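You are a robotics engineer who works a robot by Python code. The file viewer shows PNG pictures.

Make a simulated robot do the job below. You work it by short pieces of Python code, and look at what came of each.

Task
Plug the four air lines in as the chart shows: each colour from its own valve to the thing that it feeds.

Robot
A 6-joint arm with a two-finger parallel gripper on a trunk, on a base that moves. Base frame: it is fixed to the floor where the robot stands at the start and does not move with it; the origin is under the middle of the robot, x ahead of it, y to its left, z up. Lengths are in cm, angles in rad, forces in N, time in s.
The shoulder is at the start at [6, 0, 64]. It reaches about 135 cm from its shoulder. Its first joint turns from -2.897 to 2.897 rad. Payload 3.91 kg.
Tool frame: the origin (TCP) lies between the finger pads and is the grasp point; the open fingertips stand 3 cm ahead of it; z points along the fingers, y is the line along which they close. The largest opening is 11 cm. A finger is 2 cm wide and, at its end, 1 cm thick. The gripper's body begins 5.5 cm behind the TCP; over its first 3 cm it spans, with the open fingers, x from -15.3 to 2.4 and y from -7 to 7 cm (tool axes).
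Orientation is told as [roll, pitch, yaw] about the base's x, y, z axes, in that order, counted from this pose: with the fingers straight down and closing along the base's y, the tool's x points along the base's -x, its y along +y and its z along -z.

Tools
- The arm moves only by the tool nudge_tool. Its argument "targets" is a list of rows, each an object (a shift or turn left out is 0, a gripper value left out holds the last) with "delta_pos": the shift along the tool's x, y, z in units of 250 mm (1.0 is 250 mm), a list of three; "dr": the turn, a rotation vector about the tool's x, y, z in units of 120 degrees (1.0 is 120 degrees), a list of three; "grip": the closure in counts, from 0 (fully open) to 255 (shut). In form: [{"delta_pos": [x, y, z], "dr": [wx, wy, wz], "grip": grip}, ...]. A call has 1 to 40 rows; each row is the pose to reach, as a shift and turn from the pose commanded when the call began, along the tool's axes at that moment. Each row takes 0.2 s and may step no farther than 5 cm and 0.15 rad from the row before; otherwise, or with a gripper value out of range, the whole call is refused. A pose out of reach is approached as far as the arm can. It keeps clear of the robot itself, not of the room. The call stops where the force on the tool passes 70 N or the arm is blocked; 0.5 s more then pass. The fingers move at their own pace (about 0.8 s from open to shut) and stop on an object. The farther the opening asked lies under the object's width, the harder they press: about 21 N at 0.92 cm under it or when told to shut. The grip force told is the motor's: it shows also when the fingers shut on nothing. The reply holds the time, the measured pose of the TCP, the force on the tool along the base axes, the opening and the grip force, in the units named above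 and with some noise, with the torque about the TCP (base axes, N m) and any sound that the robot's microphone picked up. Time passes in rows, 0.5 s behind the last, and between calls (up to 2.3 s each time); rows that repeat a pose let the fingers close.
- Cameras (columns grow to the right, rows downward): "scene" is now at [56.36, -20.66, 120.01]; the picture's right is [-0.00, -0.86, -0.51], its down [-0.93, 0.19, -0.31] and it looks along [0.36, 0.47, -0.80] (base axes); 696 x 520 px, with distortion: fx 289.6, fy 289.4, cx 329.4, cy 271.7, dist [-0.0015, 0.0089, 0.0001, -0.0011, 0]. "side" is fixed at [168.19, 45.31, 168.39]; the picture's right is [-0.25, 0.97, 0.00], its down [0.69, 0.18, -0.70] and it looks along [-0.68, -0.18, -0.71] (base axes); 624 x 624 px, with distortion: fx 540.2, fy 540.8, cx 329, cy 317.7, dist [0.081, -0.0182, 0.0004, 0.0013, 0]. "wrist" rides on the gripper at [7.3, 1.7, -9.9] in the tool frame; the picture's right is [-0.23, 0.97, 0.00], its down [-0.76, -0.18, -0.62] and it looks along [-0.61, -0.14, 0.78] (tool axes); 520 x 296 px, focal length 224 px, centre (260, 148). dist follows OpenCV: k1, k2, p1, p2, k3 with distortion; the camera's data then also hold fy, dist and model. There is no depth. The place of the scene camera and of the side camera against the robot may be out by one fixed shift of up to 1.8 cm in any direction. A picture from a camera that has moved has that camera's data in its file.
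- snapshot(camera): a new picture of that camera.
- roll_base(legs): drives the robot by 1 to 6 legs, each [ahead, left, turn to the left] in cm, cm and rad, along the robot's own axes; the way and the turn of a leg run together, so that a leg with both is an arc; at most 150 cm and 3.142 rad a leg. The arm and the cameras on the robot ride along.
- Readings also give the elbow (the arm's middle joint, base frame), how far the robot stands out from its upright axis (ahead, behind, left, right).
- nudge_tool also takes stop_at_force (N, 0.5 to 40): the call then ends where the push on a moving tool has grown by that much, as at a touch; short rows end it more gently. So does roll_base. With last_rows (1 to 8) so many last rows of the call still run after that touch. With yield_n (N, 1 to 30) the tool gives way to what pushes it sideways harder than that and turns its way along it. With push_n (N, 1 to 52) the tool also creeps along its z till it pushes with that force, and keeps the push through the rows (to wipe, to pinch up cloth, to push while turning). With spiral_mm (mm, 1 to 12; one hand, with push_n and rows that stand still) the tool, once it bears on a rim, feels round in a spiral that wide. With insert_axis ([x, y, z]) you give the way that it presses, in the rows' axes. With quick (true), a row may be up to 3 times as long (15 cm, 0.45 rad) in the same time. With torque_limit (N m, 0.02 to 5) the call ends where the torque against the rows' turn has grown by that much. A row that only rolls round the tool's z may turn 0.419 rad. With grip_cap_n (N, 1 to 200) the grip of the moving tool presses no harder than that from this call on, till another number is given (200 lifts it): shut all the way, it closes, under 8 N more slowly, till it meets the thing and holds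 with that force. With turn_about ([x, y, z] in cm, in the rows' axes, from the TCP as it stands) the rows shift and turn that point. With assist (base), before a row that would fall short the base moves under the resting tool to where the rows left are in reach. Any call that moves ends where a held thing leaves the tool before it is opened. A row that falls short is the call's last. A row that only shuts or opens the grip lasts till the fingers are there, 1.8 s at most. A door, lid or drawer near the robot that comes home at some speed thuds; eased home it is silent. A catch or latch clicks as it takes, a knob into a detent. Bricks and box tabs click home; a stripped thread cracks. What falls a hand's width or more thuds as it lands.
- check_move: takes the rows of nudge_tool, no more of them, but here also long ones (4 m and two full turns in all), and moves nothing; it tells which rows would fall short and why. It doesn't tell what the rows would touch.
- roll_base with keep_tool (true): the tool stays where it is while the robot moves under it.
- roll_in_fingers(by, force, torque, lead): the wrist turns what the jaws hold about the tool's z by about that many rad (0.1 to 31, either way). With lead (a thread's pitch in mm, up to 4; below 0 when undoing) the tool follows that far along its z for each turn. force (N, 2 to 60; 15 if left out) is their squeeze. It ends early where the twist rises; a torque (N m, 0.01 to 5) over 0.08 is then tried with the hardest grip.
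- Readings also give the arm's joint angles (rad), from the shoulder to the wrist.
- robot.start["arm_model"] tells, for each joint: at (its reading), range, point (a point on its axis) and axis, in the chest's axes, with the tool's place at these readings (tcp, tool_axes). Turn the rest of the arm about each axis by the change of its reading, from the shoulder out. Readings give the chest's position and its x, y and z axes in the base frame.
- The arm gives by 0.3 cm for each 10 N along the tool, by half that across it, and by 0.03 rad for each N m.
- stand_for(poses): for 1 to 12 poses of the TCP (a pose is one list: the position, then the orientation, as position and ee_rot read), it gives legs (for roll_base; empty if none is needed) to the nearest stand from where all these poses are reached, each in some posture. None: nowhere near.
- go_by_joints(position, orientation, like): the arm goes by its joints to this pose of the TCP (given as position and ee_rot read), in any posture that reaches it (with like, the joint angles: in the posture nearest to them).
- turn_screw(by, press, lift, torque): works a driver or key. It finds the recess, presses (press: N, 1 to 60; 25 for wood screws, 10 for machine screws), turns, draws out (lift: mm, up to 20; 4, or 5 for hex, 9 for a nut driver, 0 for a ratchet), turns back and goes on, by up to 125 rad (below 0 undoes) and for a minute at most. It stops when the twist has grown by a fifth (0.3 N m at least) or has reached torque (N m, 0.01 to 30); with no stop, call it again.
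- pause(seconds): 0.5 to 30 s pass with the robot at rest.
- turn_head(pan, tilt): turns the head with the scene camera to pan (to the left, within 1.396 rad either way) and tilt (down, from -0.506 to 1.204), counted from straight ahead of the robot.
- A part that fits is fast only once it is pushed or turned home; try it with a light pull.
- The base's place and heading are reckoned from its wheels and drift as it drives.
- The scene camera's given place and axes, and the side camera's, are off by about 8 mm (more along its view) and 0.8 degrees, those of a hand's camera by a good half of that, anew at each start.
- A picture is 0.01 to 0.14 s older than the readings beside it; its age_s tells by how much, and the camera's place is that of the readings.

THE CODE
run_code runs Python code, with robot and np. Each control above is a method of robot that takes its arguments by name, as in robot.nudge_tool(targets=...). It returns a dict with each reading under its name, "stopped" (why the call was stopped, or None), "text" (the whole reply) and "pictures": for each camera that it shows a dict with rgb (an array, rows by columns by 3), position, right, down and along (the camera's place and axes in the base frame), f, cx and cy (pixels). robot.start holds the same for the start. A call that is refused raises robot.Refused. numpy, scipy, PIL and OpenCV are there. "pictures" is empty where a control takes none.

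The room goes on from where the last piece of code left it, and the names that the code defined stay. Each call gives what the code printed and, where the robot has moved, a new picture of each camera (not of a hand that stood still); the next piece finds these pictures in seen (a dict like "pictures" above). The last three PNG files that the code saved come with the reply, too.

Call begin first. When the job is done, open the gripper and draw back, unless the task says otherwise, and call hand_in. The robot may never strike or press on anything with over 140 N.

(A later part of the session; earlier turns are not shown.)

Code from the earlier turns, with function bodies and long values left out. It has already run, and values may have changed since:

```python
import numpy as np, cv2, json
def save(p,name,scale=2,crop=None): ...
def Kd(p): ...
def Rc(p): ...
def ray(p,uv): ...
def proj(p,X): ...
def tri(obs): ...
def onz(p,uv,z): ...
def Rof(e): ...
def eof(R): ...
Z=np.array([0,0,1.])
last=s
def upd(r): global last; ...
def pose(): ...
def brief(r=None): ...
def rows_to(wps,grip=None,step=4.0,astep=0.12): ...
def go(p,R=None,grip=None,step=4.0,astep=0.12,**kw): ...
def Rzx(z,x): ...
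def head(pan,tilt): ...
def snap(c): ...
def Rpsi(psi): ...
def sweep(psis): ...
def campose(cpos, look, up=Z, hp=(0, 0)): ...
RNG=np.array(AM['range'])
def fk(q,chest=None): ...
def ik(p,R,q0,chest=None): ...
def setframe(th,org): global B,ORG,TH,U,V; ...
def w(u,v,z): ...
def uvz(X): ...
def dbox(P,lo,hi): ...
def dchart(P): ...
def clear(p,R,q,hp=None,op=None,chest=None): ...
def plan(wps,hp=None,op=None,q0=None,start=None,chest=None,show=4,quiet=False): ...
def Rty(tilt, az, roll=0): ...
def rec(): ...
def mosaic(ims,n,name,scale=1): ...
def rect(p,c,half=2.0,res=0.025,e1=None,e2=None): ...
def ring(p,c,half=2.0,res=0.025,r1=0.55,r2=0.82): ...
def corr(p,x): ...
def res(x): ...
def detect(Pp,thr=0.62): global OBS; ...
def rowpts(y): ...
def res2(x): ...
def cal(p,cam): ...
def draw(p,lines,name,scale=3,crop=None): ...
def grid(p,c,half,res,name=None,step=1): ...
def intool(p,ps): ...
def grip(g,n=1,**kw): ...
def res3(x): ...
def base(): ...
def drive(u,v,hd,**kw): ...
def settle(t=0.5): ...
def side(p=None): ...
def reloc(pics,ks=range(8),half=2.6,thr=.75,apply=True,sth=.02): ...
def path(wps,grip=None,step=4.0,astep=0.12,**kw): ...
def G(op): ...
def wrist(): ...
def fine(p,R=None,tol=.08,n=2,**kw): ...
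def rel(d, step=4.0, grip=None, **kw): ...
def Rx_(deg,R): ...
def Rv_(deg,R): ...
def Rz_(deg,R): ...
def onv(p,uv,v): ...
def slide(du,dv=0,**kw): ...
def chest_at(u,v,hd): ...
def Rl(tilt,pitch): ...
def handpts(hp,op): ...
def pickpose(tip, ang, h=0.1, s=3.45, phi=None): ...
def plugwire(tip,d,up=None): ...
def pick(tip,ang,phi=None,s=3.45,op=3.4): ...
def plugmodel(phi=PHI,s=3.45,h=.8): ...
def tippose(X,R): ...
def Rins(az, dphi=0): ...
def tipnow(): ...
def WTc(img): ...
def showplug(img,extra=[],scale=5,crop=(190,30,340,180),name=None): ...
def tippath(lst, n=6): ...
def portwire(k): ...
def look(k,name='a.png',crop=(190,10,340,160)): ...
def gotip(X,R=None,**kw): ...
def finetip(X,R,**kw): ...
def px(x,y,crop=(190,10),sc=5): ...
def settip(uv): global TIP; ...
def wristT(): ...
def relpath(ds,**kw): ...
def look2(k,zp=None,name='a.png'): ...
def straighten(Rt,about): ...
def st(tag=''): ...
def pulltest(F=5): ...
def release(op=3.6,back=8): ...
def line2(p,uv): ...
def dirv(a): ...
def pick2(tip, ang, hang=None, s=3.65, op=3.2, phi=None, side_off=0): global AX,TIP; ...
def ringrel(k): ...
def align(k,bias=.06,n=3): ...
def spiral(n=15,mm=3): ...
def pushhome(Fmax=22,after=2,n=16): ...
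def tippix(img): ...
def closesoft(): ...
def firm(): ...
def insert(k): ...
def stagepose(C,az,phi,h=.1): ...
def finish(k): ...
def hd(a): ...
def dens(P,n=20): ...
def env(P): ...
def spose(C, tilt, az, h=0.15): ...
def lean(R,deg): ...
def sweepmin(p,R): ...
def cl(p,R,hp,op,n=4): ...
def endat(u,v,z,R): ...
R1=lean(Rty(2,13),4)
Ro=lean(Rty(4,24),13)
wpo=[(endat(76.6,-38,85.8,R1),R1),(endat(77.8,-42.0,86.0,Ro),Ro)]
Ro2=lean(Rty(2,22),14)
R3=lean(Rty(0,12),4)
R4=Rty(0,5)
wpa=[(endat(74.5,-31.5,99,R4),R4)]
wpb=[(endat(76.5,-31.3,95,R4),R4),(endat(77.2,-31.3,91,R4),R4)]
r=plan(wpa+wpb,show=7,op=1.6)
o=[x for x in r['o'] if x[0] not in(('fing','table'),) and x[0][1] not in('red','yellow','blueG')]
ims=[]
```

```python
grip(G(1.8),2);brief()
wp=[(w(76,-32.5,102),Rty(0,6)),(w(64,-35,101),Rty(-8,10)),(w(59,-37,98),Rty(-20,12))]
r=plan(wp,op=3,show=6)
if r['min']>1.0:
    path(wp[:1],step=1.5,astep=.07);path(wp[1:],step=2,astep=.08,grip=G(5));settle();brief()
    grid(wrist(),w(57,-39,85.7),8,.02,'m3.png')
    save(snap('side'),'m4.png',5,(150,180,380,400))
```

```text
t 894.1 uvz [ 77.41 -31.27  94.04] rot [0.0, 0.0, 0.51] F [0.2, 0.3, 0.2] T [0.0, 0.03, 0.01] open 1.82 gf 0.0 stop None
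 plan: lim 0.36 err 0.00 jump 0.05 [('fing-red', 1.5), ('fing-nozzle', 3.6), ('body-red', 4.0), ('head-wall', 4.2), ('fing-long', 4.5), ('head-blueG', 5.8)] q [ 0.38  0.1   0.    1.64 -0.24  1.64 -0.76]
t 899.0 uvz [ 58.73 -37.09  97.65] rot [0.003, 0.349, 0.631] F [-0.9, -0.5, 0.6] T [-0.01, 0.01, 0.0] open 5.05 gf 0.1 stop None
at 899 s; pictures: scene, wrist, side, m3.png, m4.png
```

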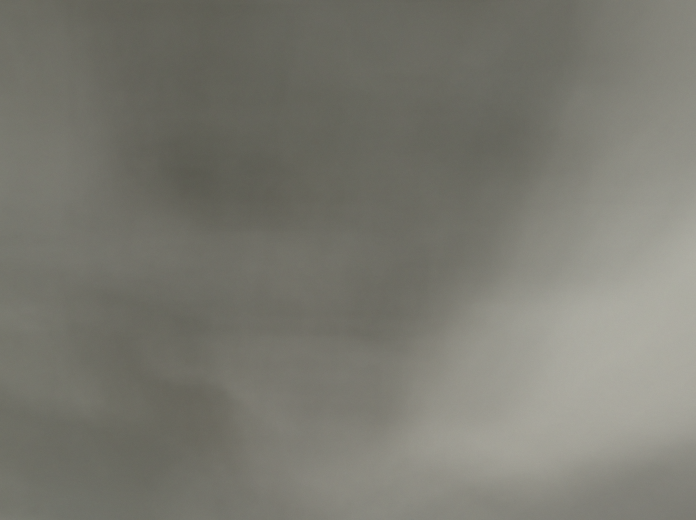

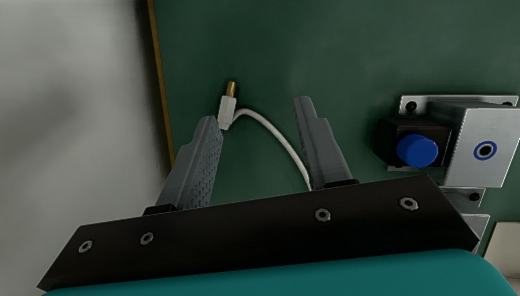

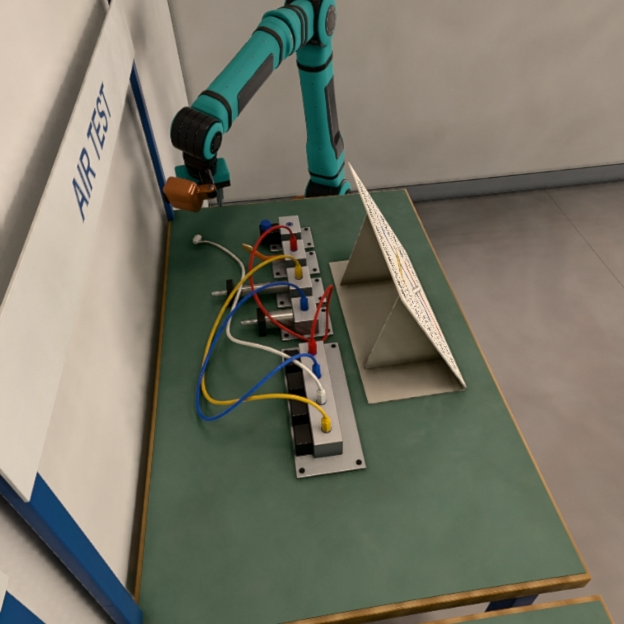

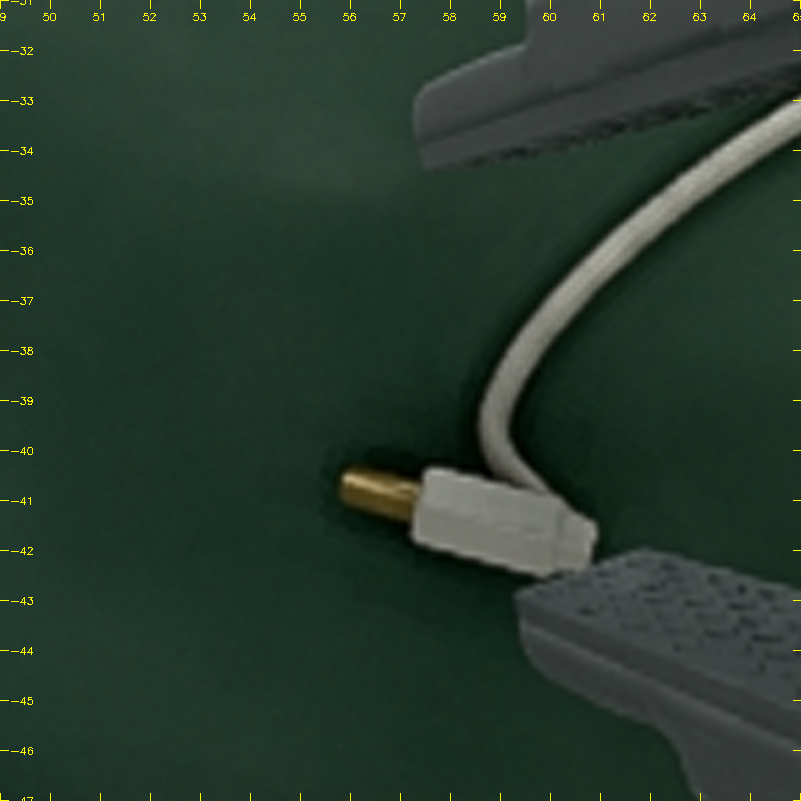

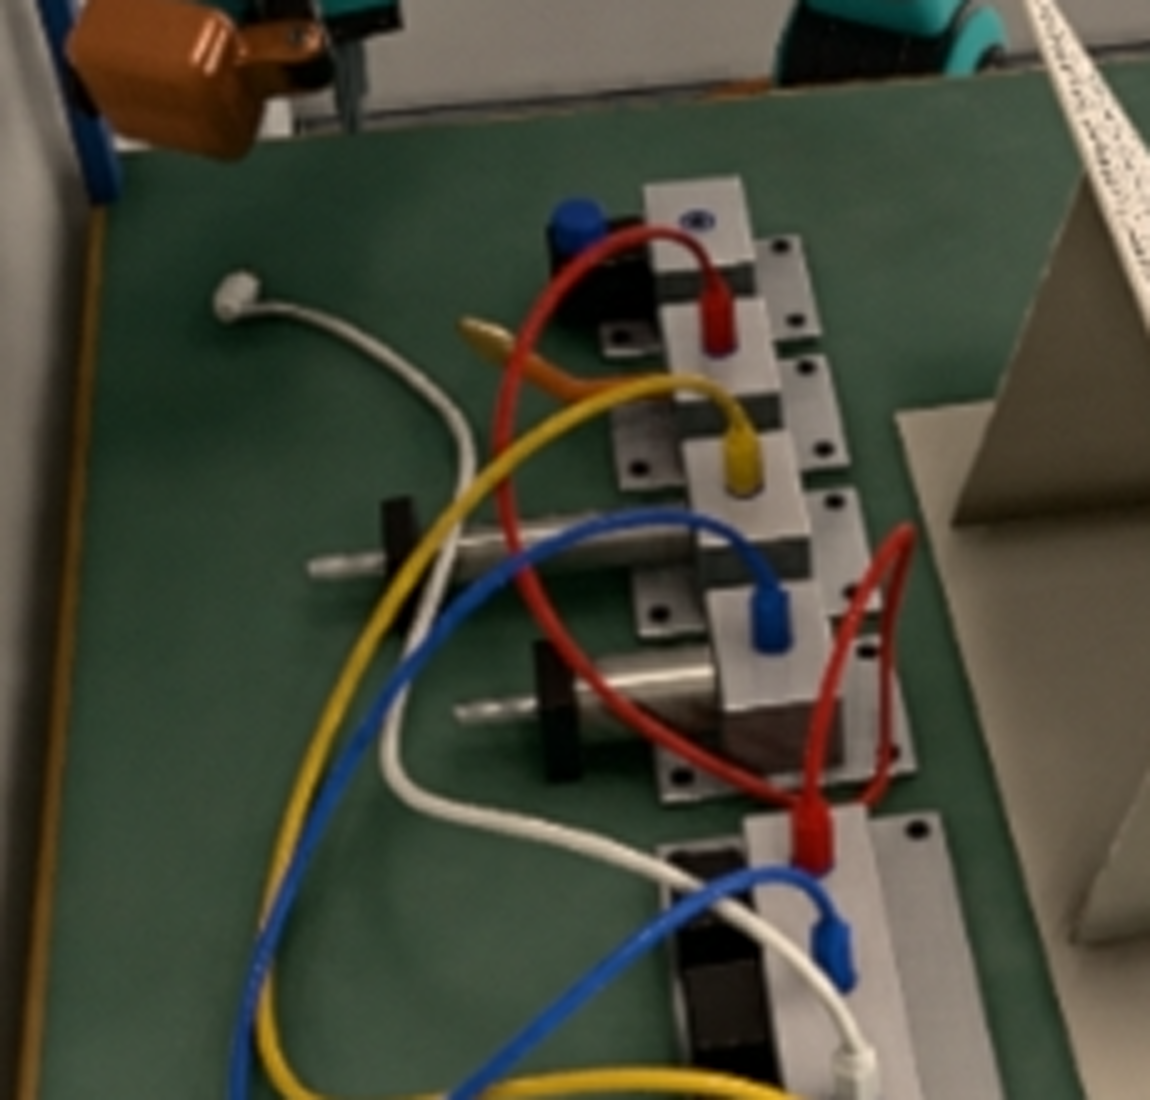

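```python
R5=lean(Rty(-15,22),10)
wp=[(endat(59,-40.8,90.5,R5),R5)]
r=plan(wp,op=5,show=6)
if r['min']>1.5:
    path(wp,step=1.5,astep=.07);settle();brief()
    a=wrist();grid(a,w(58,-40.5,85.7),5,.0125,'m3.png')
    save(snap('side'),'m4.png',14,(180,215,240,265))
    pw1=a
```

```text
plan: lim 0.45 err 0.00 jump 0.09 [('head-wall', 4.4), ('fing-table', 4.7), ('body-wall', 5.4), ('fing-wall', 6.3), ('fore-sign', 7.5), ('head-nozzle', 8.0)] q [ 0.38  0.09  0.    1.75 -0.36  1.38 -0.84]
t 900.9 uvz [ 59.82 -39.96  93.29] rot [-0.173, 0.321, 0.745] F [0.2, -0.7, -0.1] T [0.0, 0.0, 0.02] open 5.05 gf 0.0 stop None
at 901 s; pictures: scene, wrist, side, m3.png, m4.png
```

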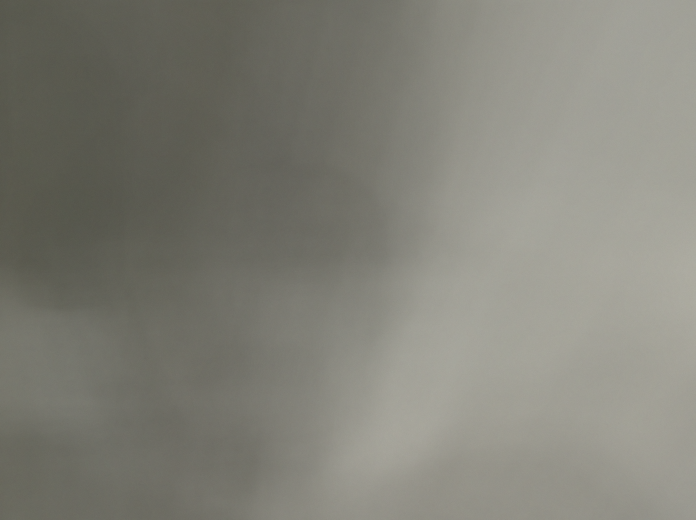

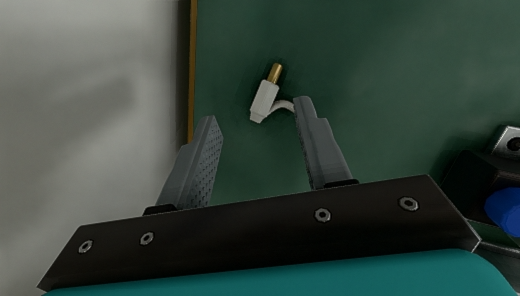

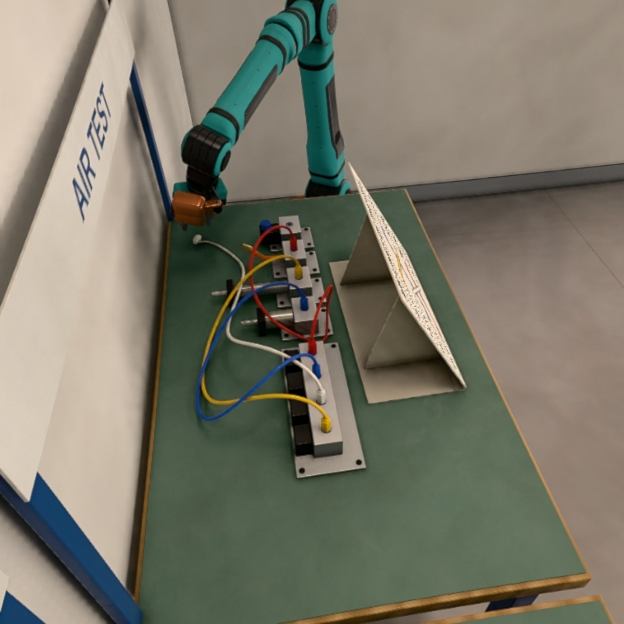

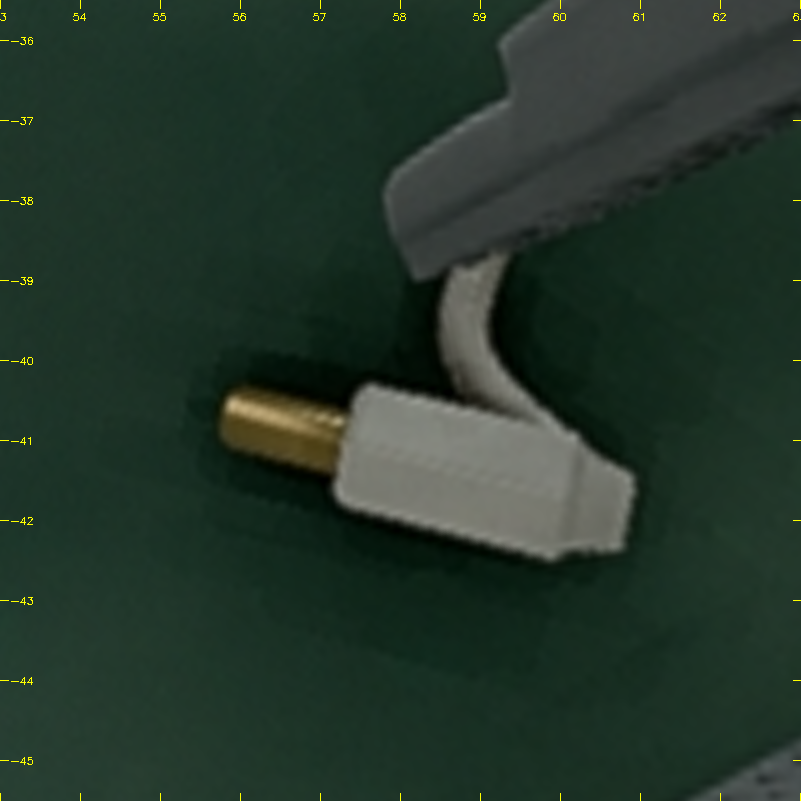

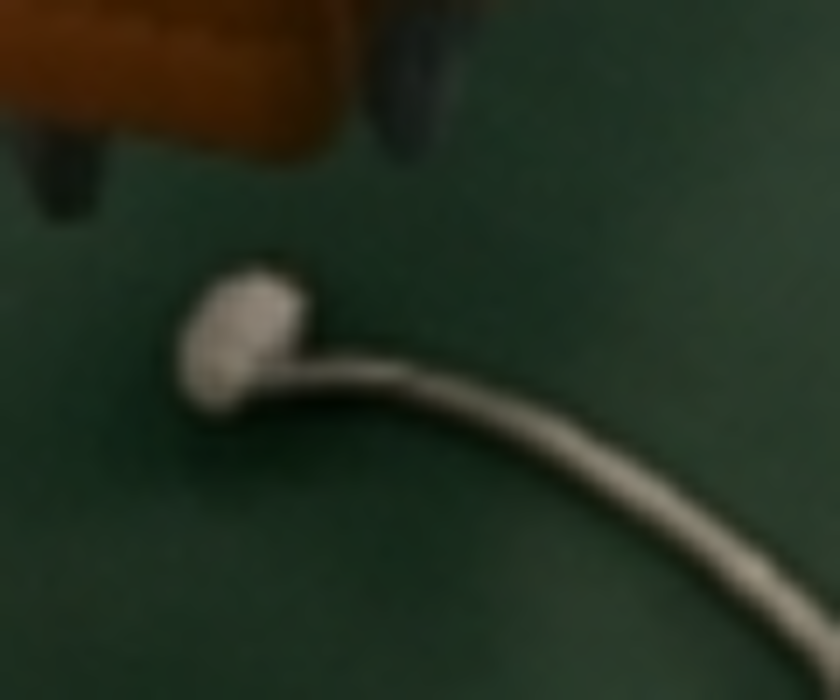

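```python
Rs=lean(Rty(0,-10),3)
ps_=endat(55.95,-40.75,85.1,Rs)
Pm,Rm=w(56,-35,100),Rty(0,8)
r=plan([(Pm,Rm)],op=2.6);print(sweepmin(Pm,Rm))
r=plan([(ps_+4*Z,Rs),(ps_,Rs)],op=2.6,hp=(1.39,.6),start=(Pm,Rm),q0=r['q'],show=6)
Ra=lean(Rty(0,0),5);Rb=Rty(0,10)
wpp=[(endat(53,-42,85.9,Ra),Ra),(endat(49.5,-41,85.9,Ra),Ra),(endat(46,-38,86.5,Rb),Rb),(endat(41,-38,87,Rb),Rb)]
r=plan(wpp,op=.8,hp=(1.39,.6),start=(ps_+.6*Z,Rs),q0=r['q'],show=6)
```

```text
plan: lim 0.57 err 0.00 jump 0.07 [('head-wall', 4.7), ('fore-sign', 5.8), ('body-wall', 5.9), ('fing-table', 6.3)] q [ 0.47 -0.04  0.    1.75  0.    1.43 -0.79]
[('head-wall', 4.8), ('fore-sign', 5.8), ('body-sign', 6.3), ('head-sign', 7.6), ('fore-post', 8.0)]
 plan: lim 0.62 err 0.00 jump 0.07 [('fing-table', -0.0), ('body-wall', 2.9), ('fore-post', 4.6), ('body-post', 4.7), ('fore-wall', 5.0), ('fore-sign', 5.3)] q [ 0.53  0.04  0.    1.88 -0.04  1.19 -0.52]
 plan: lim 0.51 err 0.00 jump 0.12 [('body-post', -0.4), ('fing-table', 0.7), ('fore-post', 1.7), ('body-wall', 1.9), ('fing-post', 4.2), ('fore-wall', 4.5)] q [ 0.71 -0.16  0.    2.05  0.    1.25 -1.06]
at 901 s; pictures: none, as the robot has not moved
```

```python
Ra=lean(Rty(0,-10),10);Rb=lean(Rty(0,0),8);Rc_=lean(Rty(0,7),6)
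wpp=[(endat(53,-41.3,86.0,Ra),Ra),(endat(50.5,-39,86.0,Ra),Ra),(endat(46.5,-36.3,86.3,Rb),Rb),(endat(41.5,-36,86.8,Rc_),Rc_)]
r=plan(wpp,op=.8,hp=(1.39,.6),start=(ps_+.6*Z,Rs),q0=np.array([.53,.04,0,1.88,-.04,1.19,-.52]),show=6)
path([(Pm,Rm)],step=2,astep=.08,grip=G(2.6));head(1.39,.6)
path([(ps_+4*Z,Rs)],step=2,astep=.08);fine(ps_+2*Z,Rs,step=1,n=1);brief()
grid(wrist(),w(57,-40.5,85.6),5,.0125,'m3.png')
```

```text
plan: lim 0.46 err 0.00 jump 0.11 [('fing-table', 0.7), ('body-post', 1.9), ('body-wall', 3.3), ('head-knob', 4.3), ('fore-post', 4.4), ('fing-post', 5.7)] q [ 0.63 -0.21  0.    2.1  -0.08  1.18 -0.91]
t 909.6 uvz [ 55.86 -40.71  90.22] rot [-0.053, -0.007, 0.243] F [-1.1, 0.0, 0.0] T [0.02, 0.0, 0.04] open 2.66 gf 0.1 stop None
at 910 s; pictures: scene, wrist, side, m3.png
```

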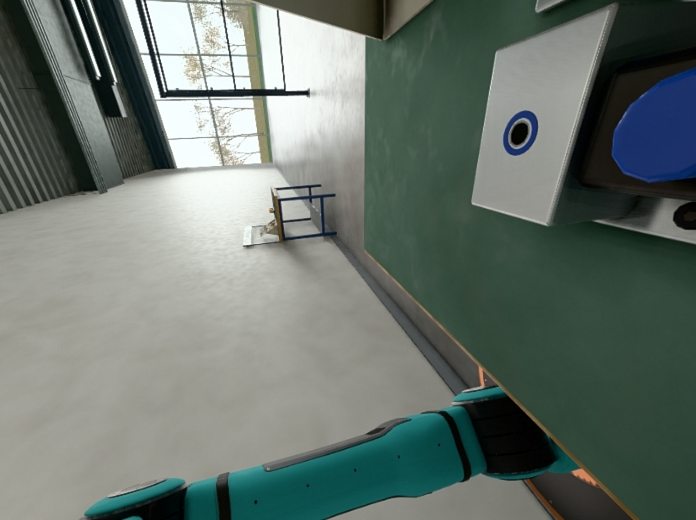

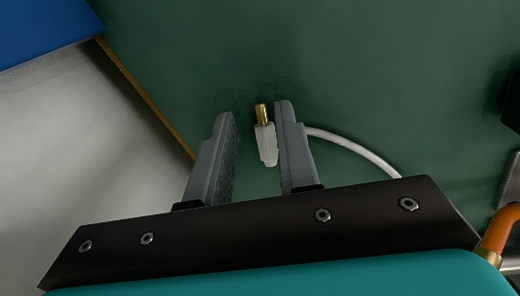

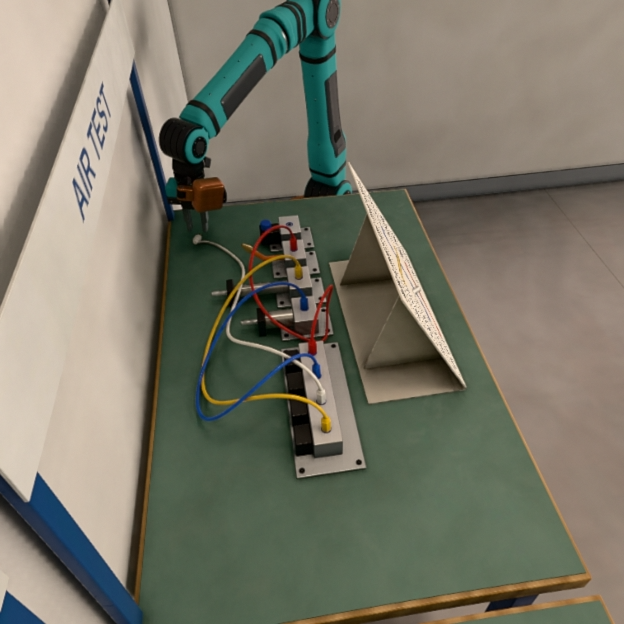

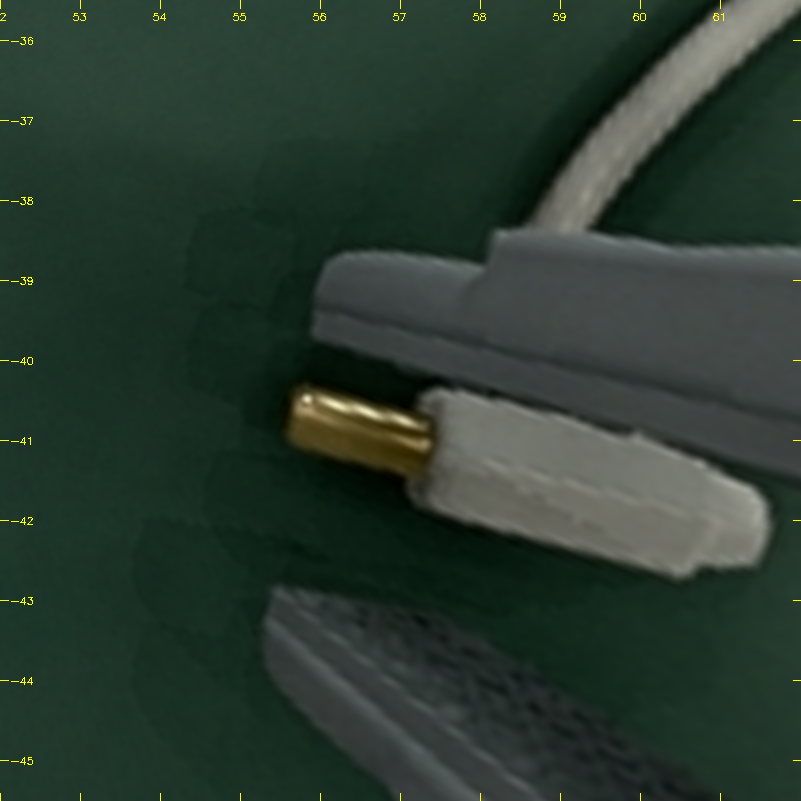

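```python
ps_=endat(55.8,-40.75,85.1,Rs)
go(ps_+.55*Z,Rs,step=.3,stop_at_force=3);brief()
if not last['stopped']: rel(-.9*Z,step=.08,stop_at_force=2.5);brief()
ims=[snap('wrist')['rgb'][30:220,170:380]]
if uvz(pose()[0])[2]<88.5:
    grip(255,3,grip_cap_n=12);settle(1);brief();ims.append(snap('wrist')['rgb'][30:220,170:380])
    rel(.7*Z,step=.2);brief()
    if last['opening']>.5:
        for x in wpp[:2]:
            path([x],step=.5,astep=.04,stop_at_force=4);brief();ims.append(snap('wrist')['rgb'][30:220,170:380])
            if last['stopped']:break
mosaic(ims,2,'m3.png',3);save(snap('side'),'m4.png',8,(160,190,280,290))
```

```text
t 911.2 uvz [ 55.88 -40.65  88.69] rot [-0.053, -0.007, 0.243] F [0.3, -0.6, -0.8] T [0.01, -0.03, 0.01] open 2.66 gf 0.0 stop None
t 913.8 uvz [ 55.85 -40.53  88.2 ] rot [-0.053, -0.007, 0.242] F [0.7, -0.1, 1.1] T [-0.02, -0.02, 0.03] open 2.61 gf 0.1 stop stopped in row 10: the force on the tool changed by as much as was asked; the commanded pose now lies on the row's line, as far along as the tool got
t 916.4 uvz [ 55.85 -40.51  88.22] rot [-0.049, -0.01, 0.245] F [0.0, -0.5, 1.4] T [-0.01, 0.01, 0.01] open 0.68 gf 15.3 stop None
t 917.5 uvz [ 55.94 -40.69  88.65] rot [-0.049, -0.01, 0.245] F [-0.7, 0.2, -0.2] T [0.02, -0.01, -0.03] open 0.68 gf 15.2 stop None
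t 919.2 uvz [ 52.9  -40.76  88.89] rot [-0.168, -0.035, 0.248] F [0.5, -0.1, -0.5] T [0.01, 0.0, 0.0] open 0.68 gf 14.9 stop None
t 921.2 uvz [ 50.61 -38.42  89.08] rot [-0.178, -0.026, 0.247] F [1.0, -0.1, 0.0] T [-0.01, -0.01, 0.0] open 0.69 gf 15.2 stop None
at 921 s; pictures: scene, wrist, side, m3.png, m4.png
```

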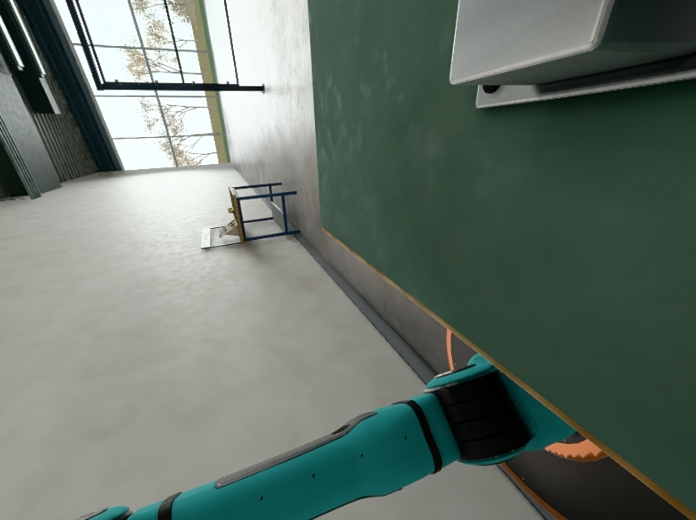

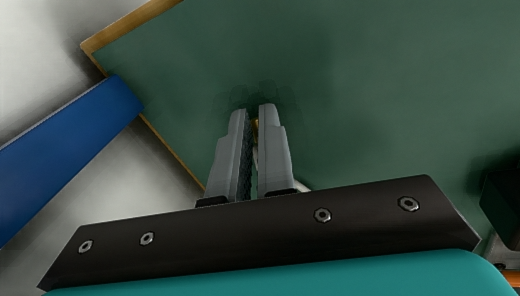

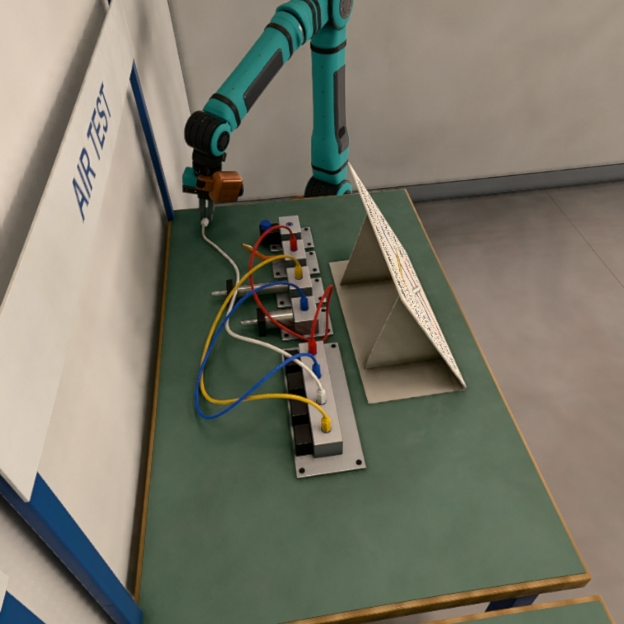

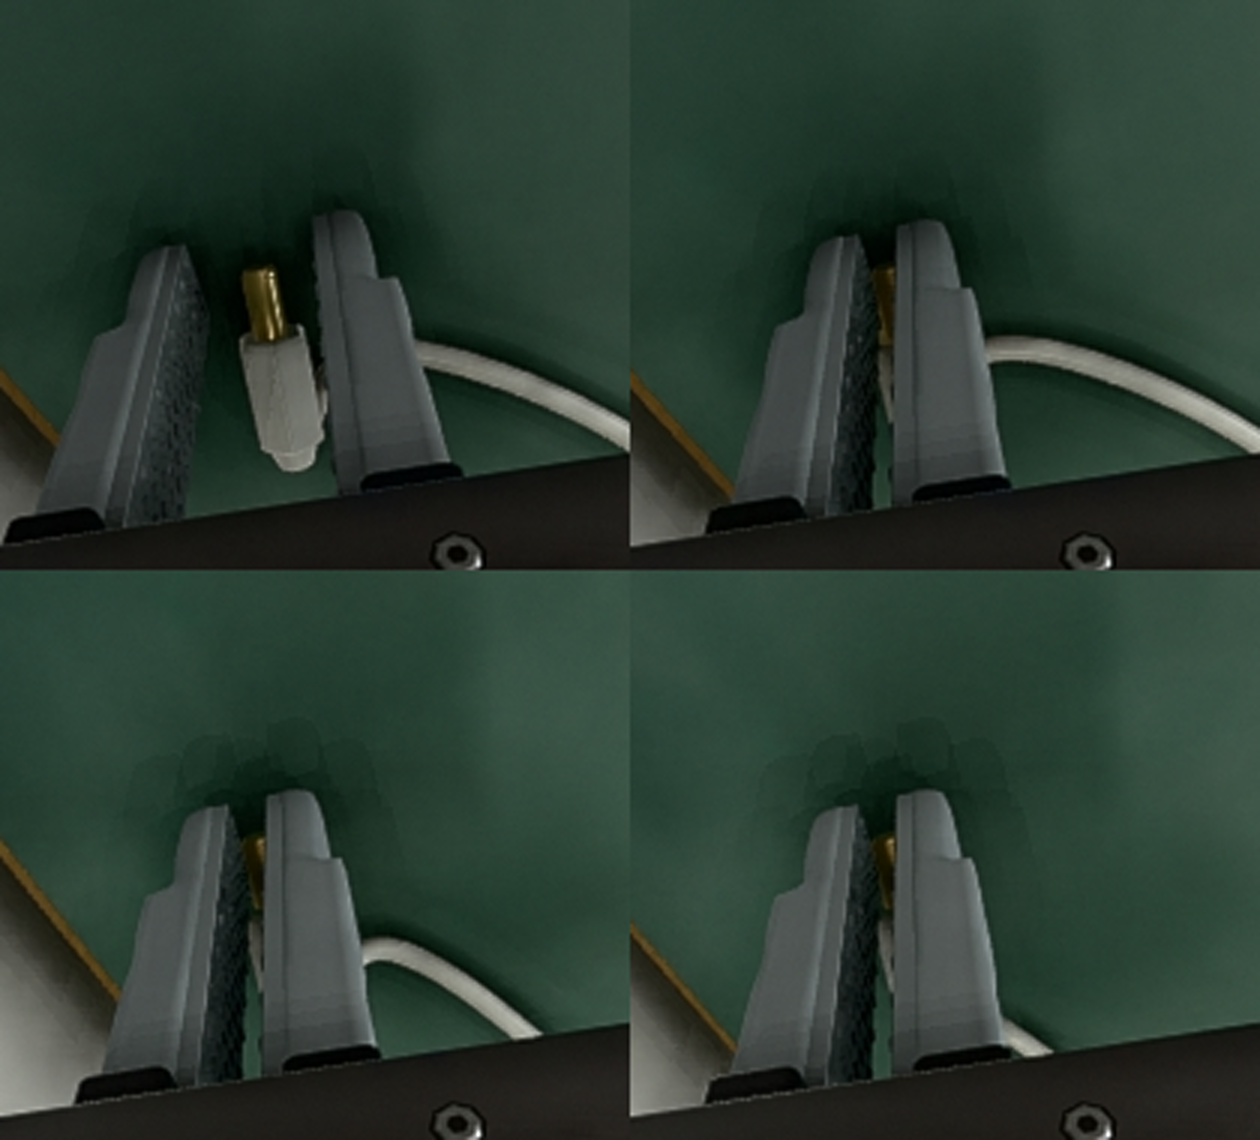

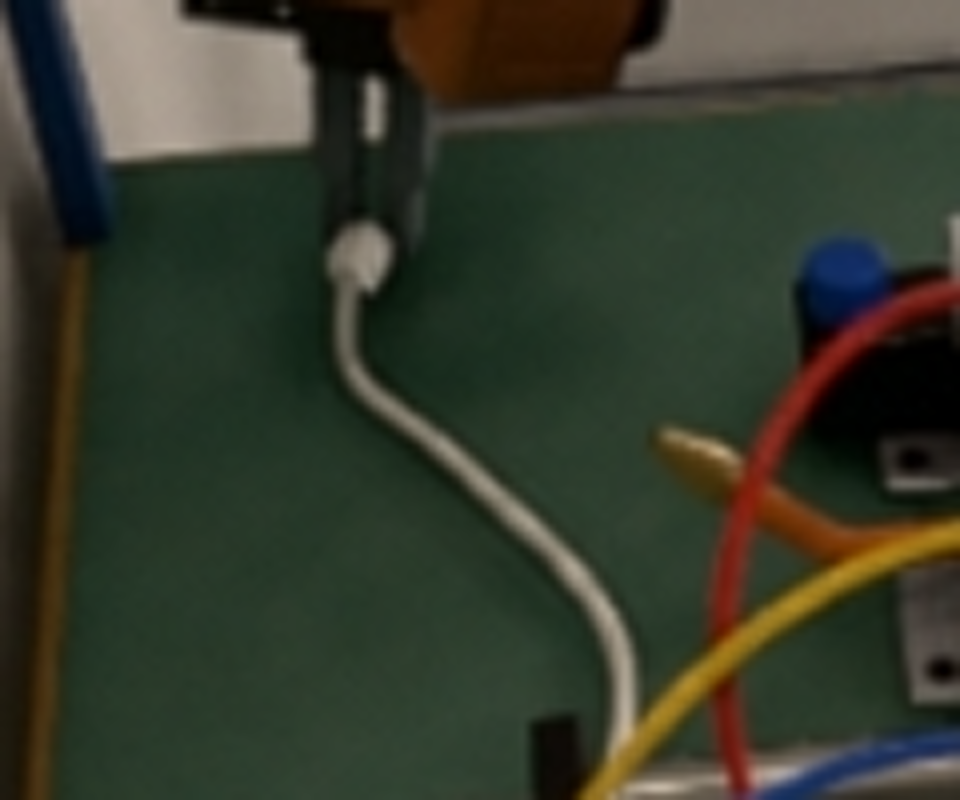

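```python
ims=[]
for x in wpp[2:]:
    path([x],step=.4,astep=.04,stop_at_force=3);brief();ims.append(snap('side')['rgb'][160:440,150:380])
    if last['stopped'] or last['opening']<.4:break
settle(1);print(last['mean force'])
mosaic(ims,2,'m4.png',4)
```

```text
t 924.4 uvz [ 46.46 -35.79  89.32] rot [-0.135, -0.003, 0.414] F [0.8, 1.1, 0.3] T [0.04, -0.01, -0.02] open 0.69 gf 15.8 stop None
t 927.4 uvz [ 41.46 -35.89  89.91] rot [-0.102, 0.015, 0.54] F [0.6, 0.6, -0.4] T [-0.01, 0.0, 0.0] open 0.69 gf 15.5 stop None
[0.19, 0.3, -0.42]
at 928 s; pictures: scene, wrist, side, m4.png
```

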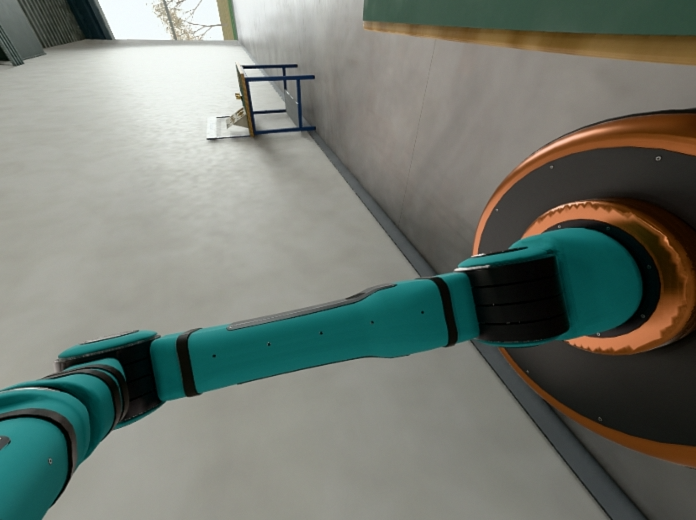

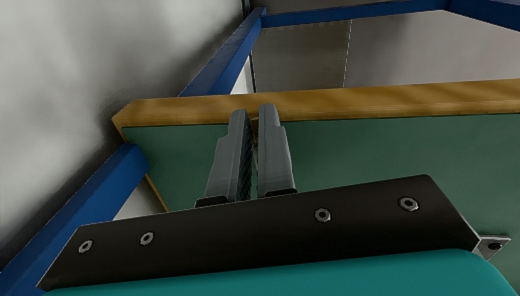

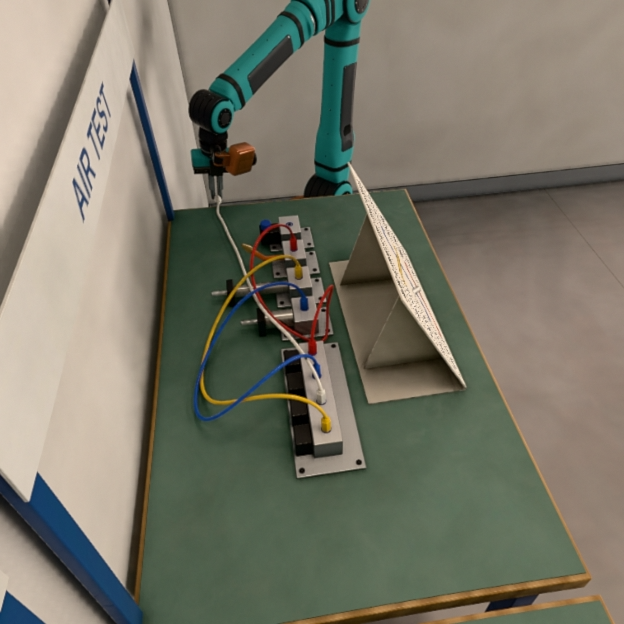

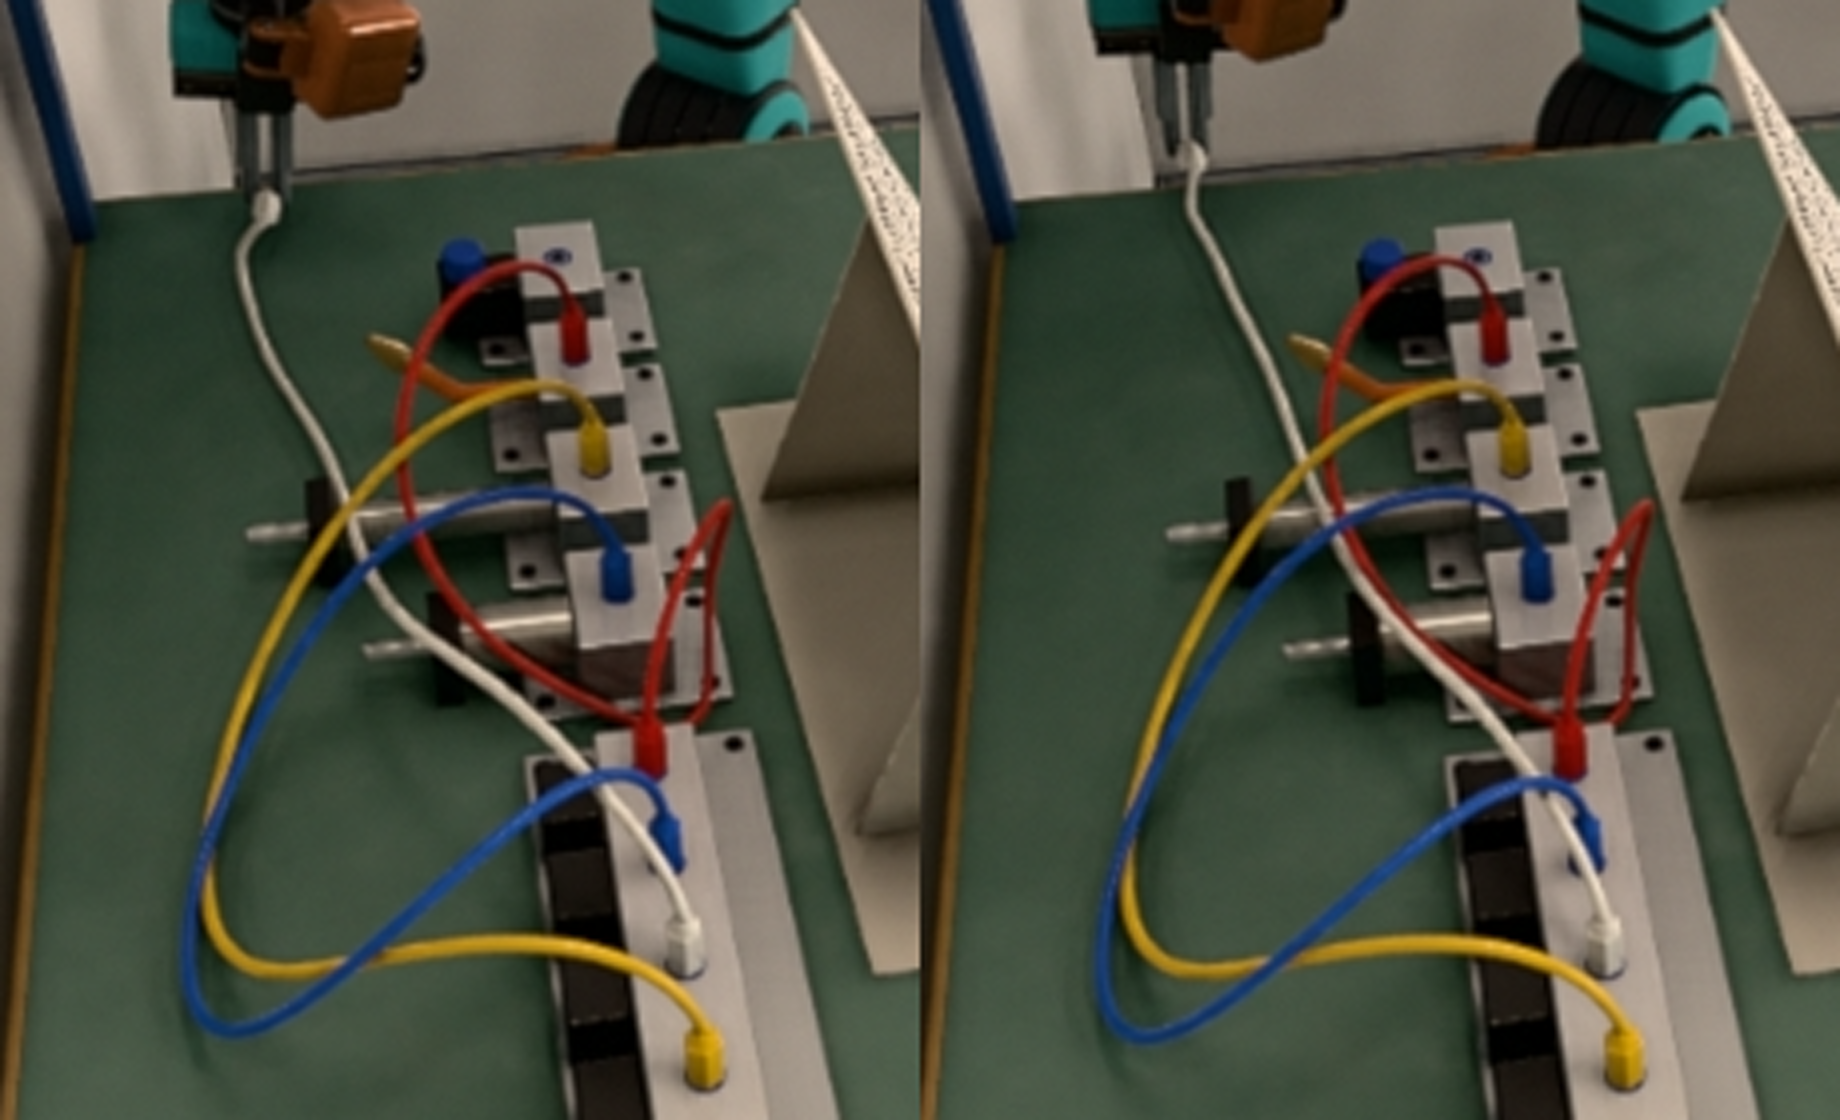

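```python
Rd=Rty(-10,7)
wp=[(endat(46.5,-36.2,86.3,Rd),Rd)]
r=plan(wp+[(endat(46.5,-36.2,85.2,Rd),Rd)],show=6,op=2.4)
path(wp,step=.5,astep=.04);settle();brief()
rel(-1.6*Z,step=.08,stop_at_force=2.5);brief()
if last['stopped']:
    grip(G(2.4),2);rel(3*Z,step=1);settle();brief()
    grid(wrist(),w(50,-36.5,85.8),6,.015,'m3.png')
save(snap('side'),'m4.png',8,(160,190,280,290))
```

```text
plan: lim 0.52 err 0.01 jump 0.08 [('fing-table', 0.0), ('body-post', 3.1), ('fore-post', 5.1), ('head-knob', 5.8), ('body-wall', 7.1), ('mount-table', 7.8)] q [ 0.54 -0.07  0.    2.   -0.13  1.33 -0.8 ]
t 932.5 uvz [ 47.04 -35.96  89.14] rot [-0.002, 0.17, 0.546] F [0.2, 0.7, 0.6] T [0.01, -0.01, 0.01] open 0.69 gf 15.3 stop None
t 936.1 uvz [ 47.03 -36.3   88.2 ] rot [-0.002, 0.17, 0.544] F [1.1, 0.6, 2.3] T [0.05, -0.06, 0.02] open 0.69 gf 15.9 stop stopped in row 16: the force on the tool changed by as much as was asked; the commanded pose now lies on the row's line, as far along as the tool got
t 939.1 uvz [ 47.04 -35.95  91.37] rot [-0.001, 0.17, 0.546] F [-0.6, -0.1, 0.6] T [0.02, -0.01, 0.0] open 2.4 gf 0.1 stop None
at 939 s; pictures: scene, wrist, side, m3.png, m4.png
```

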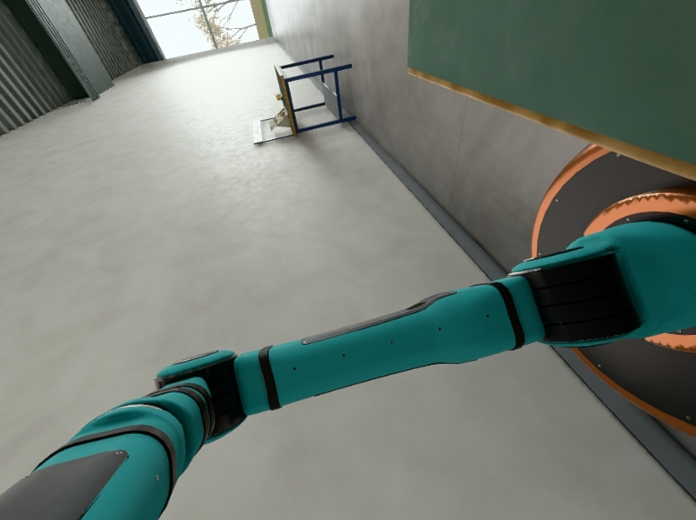

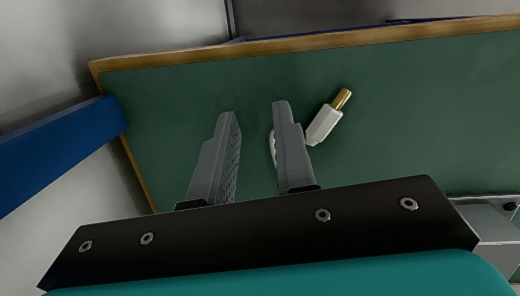

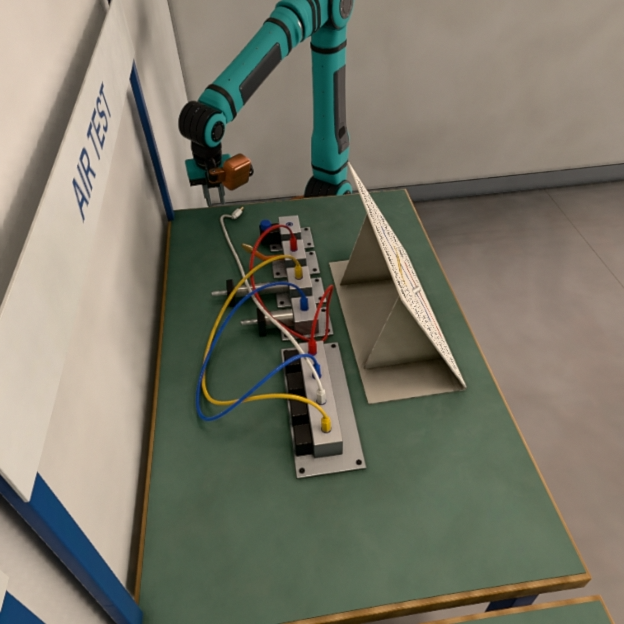

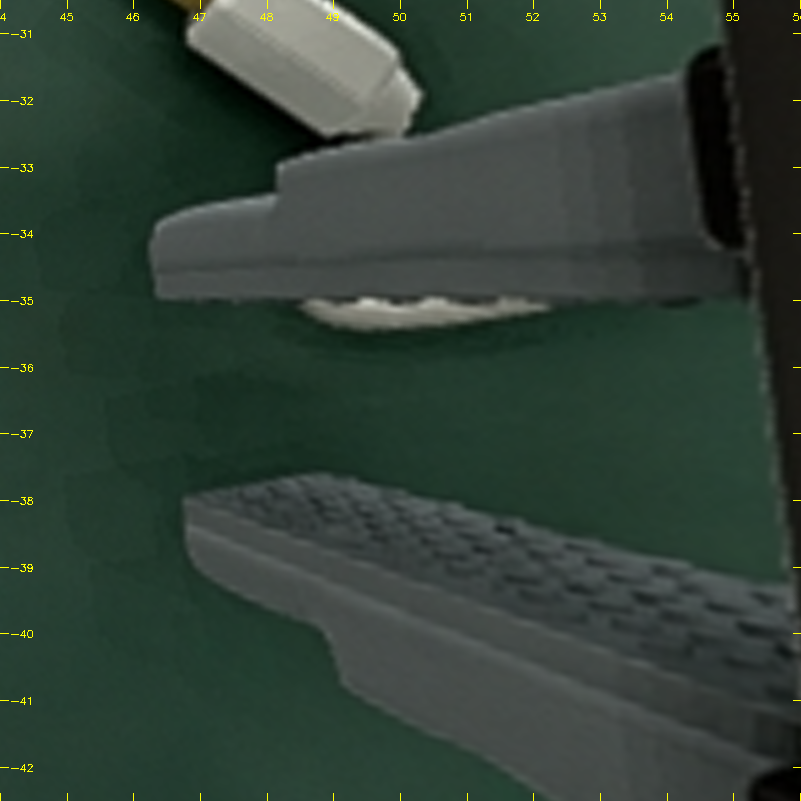

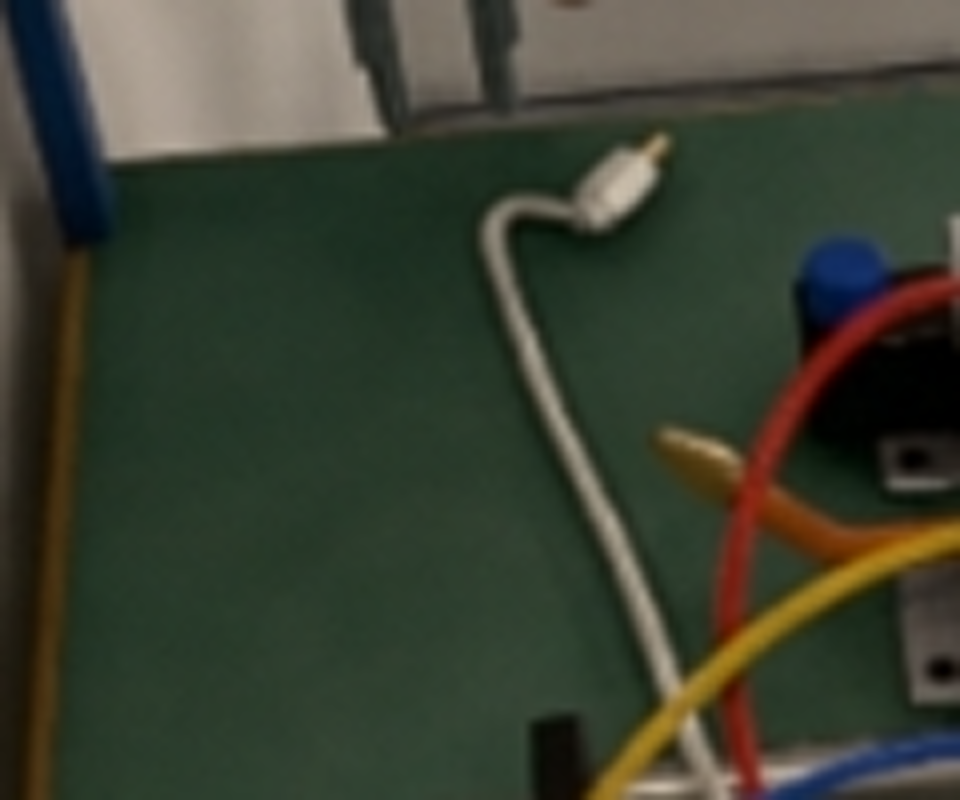

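```python
grid(wrist(),w(49,-32,85.8),5,.0125,'m3.png')
qq=np.array([.45,.1,0,1.9,-.3,1.7,-.3])
tipw=np.array([45.6,-29.5])
for hp in[(1.39,.6),(-1.39,.6)]:
    for hang in(147,152,157,162):
        C=tipw-3.25*dirv(147);p,R=pickpose(C+3.25*dirv(hang),hang,h=.1,s=3.25,phi=40);q,e=ik(p,R,qq)
        print(hp,hang,round(e,2),cl(p,R,hp,3.0),q.round(2))
print(RNG)
```

```text
(1.39, 0.6) 147 0.02 [('head-knob', 2.0), ('head-table', 2.9), ('body-knob', 3.5), ('mount-table', 4.1)] [ 0.47  0.12  0.    1.88 -0.05  1.84 -0.07]
(1.39, 0.6) 152 0.01 [('head-knob', 0.9), ('head-table', 2.9), ('body-knob', 3.1), ('mount-table', 4.1)] [ 0.46  0.11  0.    1.88 -0.1   1.83 -0.14]
(1.39, 0.6) 157 0.0 [('head-knob', -0.3), ('body-knob', 2.8), ('head-table', 2.9), ('head-nozzle', 3.9)] [ 0.44  0.11  0.    1.89 -0.14  1.83 -0.2 ]
(1.39, 0.6) 162 0.0 [('head-knob', -1.4), ('body-knob', 2.6), ('head-table', 2.9), ('head-nozzle', 2.9)] [ 0.42  0.11  0.    1.89 -0.19  1.81 -0.26]
(-1.39, 0.6) 147 0.02 [('head-wall', 1.4), ('head-table', 2.9), ('head-post', 3.1), ('body-knob', 3.5)] [ 0.47  0.12  0.    1.88 -0.05  1.84 -0.07]
(-1.39, 0.6) 152 0.01 [('head-wall', 2.0), ('head-table', 2.9), ('body-knob', 3.1), ('mount-table', 4.1)] [ 0.46  0.11  0.    1.88 -0.1   1.83 -0.14]
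(-1.39, 0.6) 157 0.0 [('body-knob', 2.8), ('head-wall', 2.8), ('head-table', 2.9), ('mount-table', 4.1)] [ 0.44  0.11  0.    1.89 -0.14  1.83 -0.2 ]
(-1.39, 0.6) 162 0.0 [('body-knob', 2.6), ('head-table', 2.9), ('head-wall', 3.7), ('mount-table', 4.1)] [ 0.42  0.11  0.    1.89 -0.19  1.81 -0.26]
[[-2.86234  2.86234]
 [-1.46608  2.05949]
 [ 0.       0.     ]
 [ 0.03491  2.56563]
 [-2.86234  2.86234]
 [-2.00713  2.00713]
 [-3.00197  3.00197]]
at 939 s; pictures: m3.png
```

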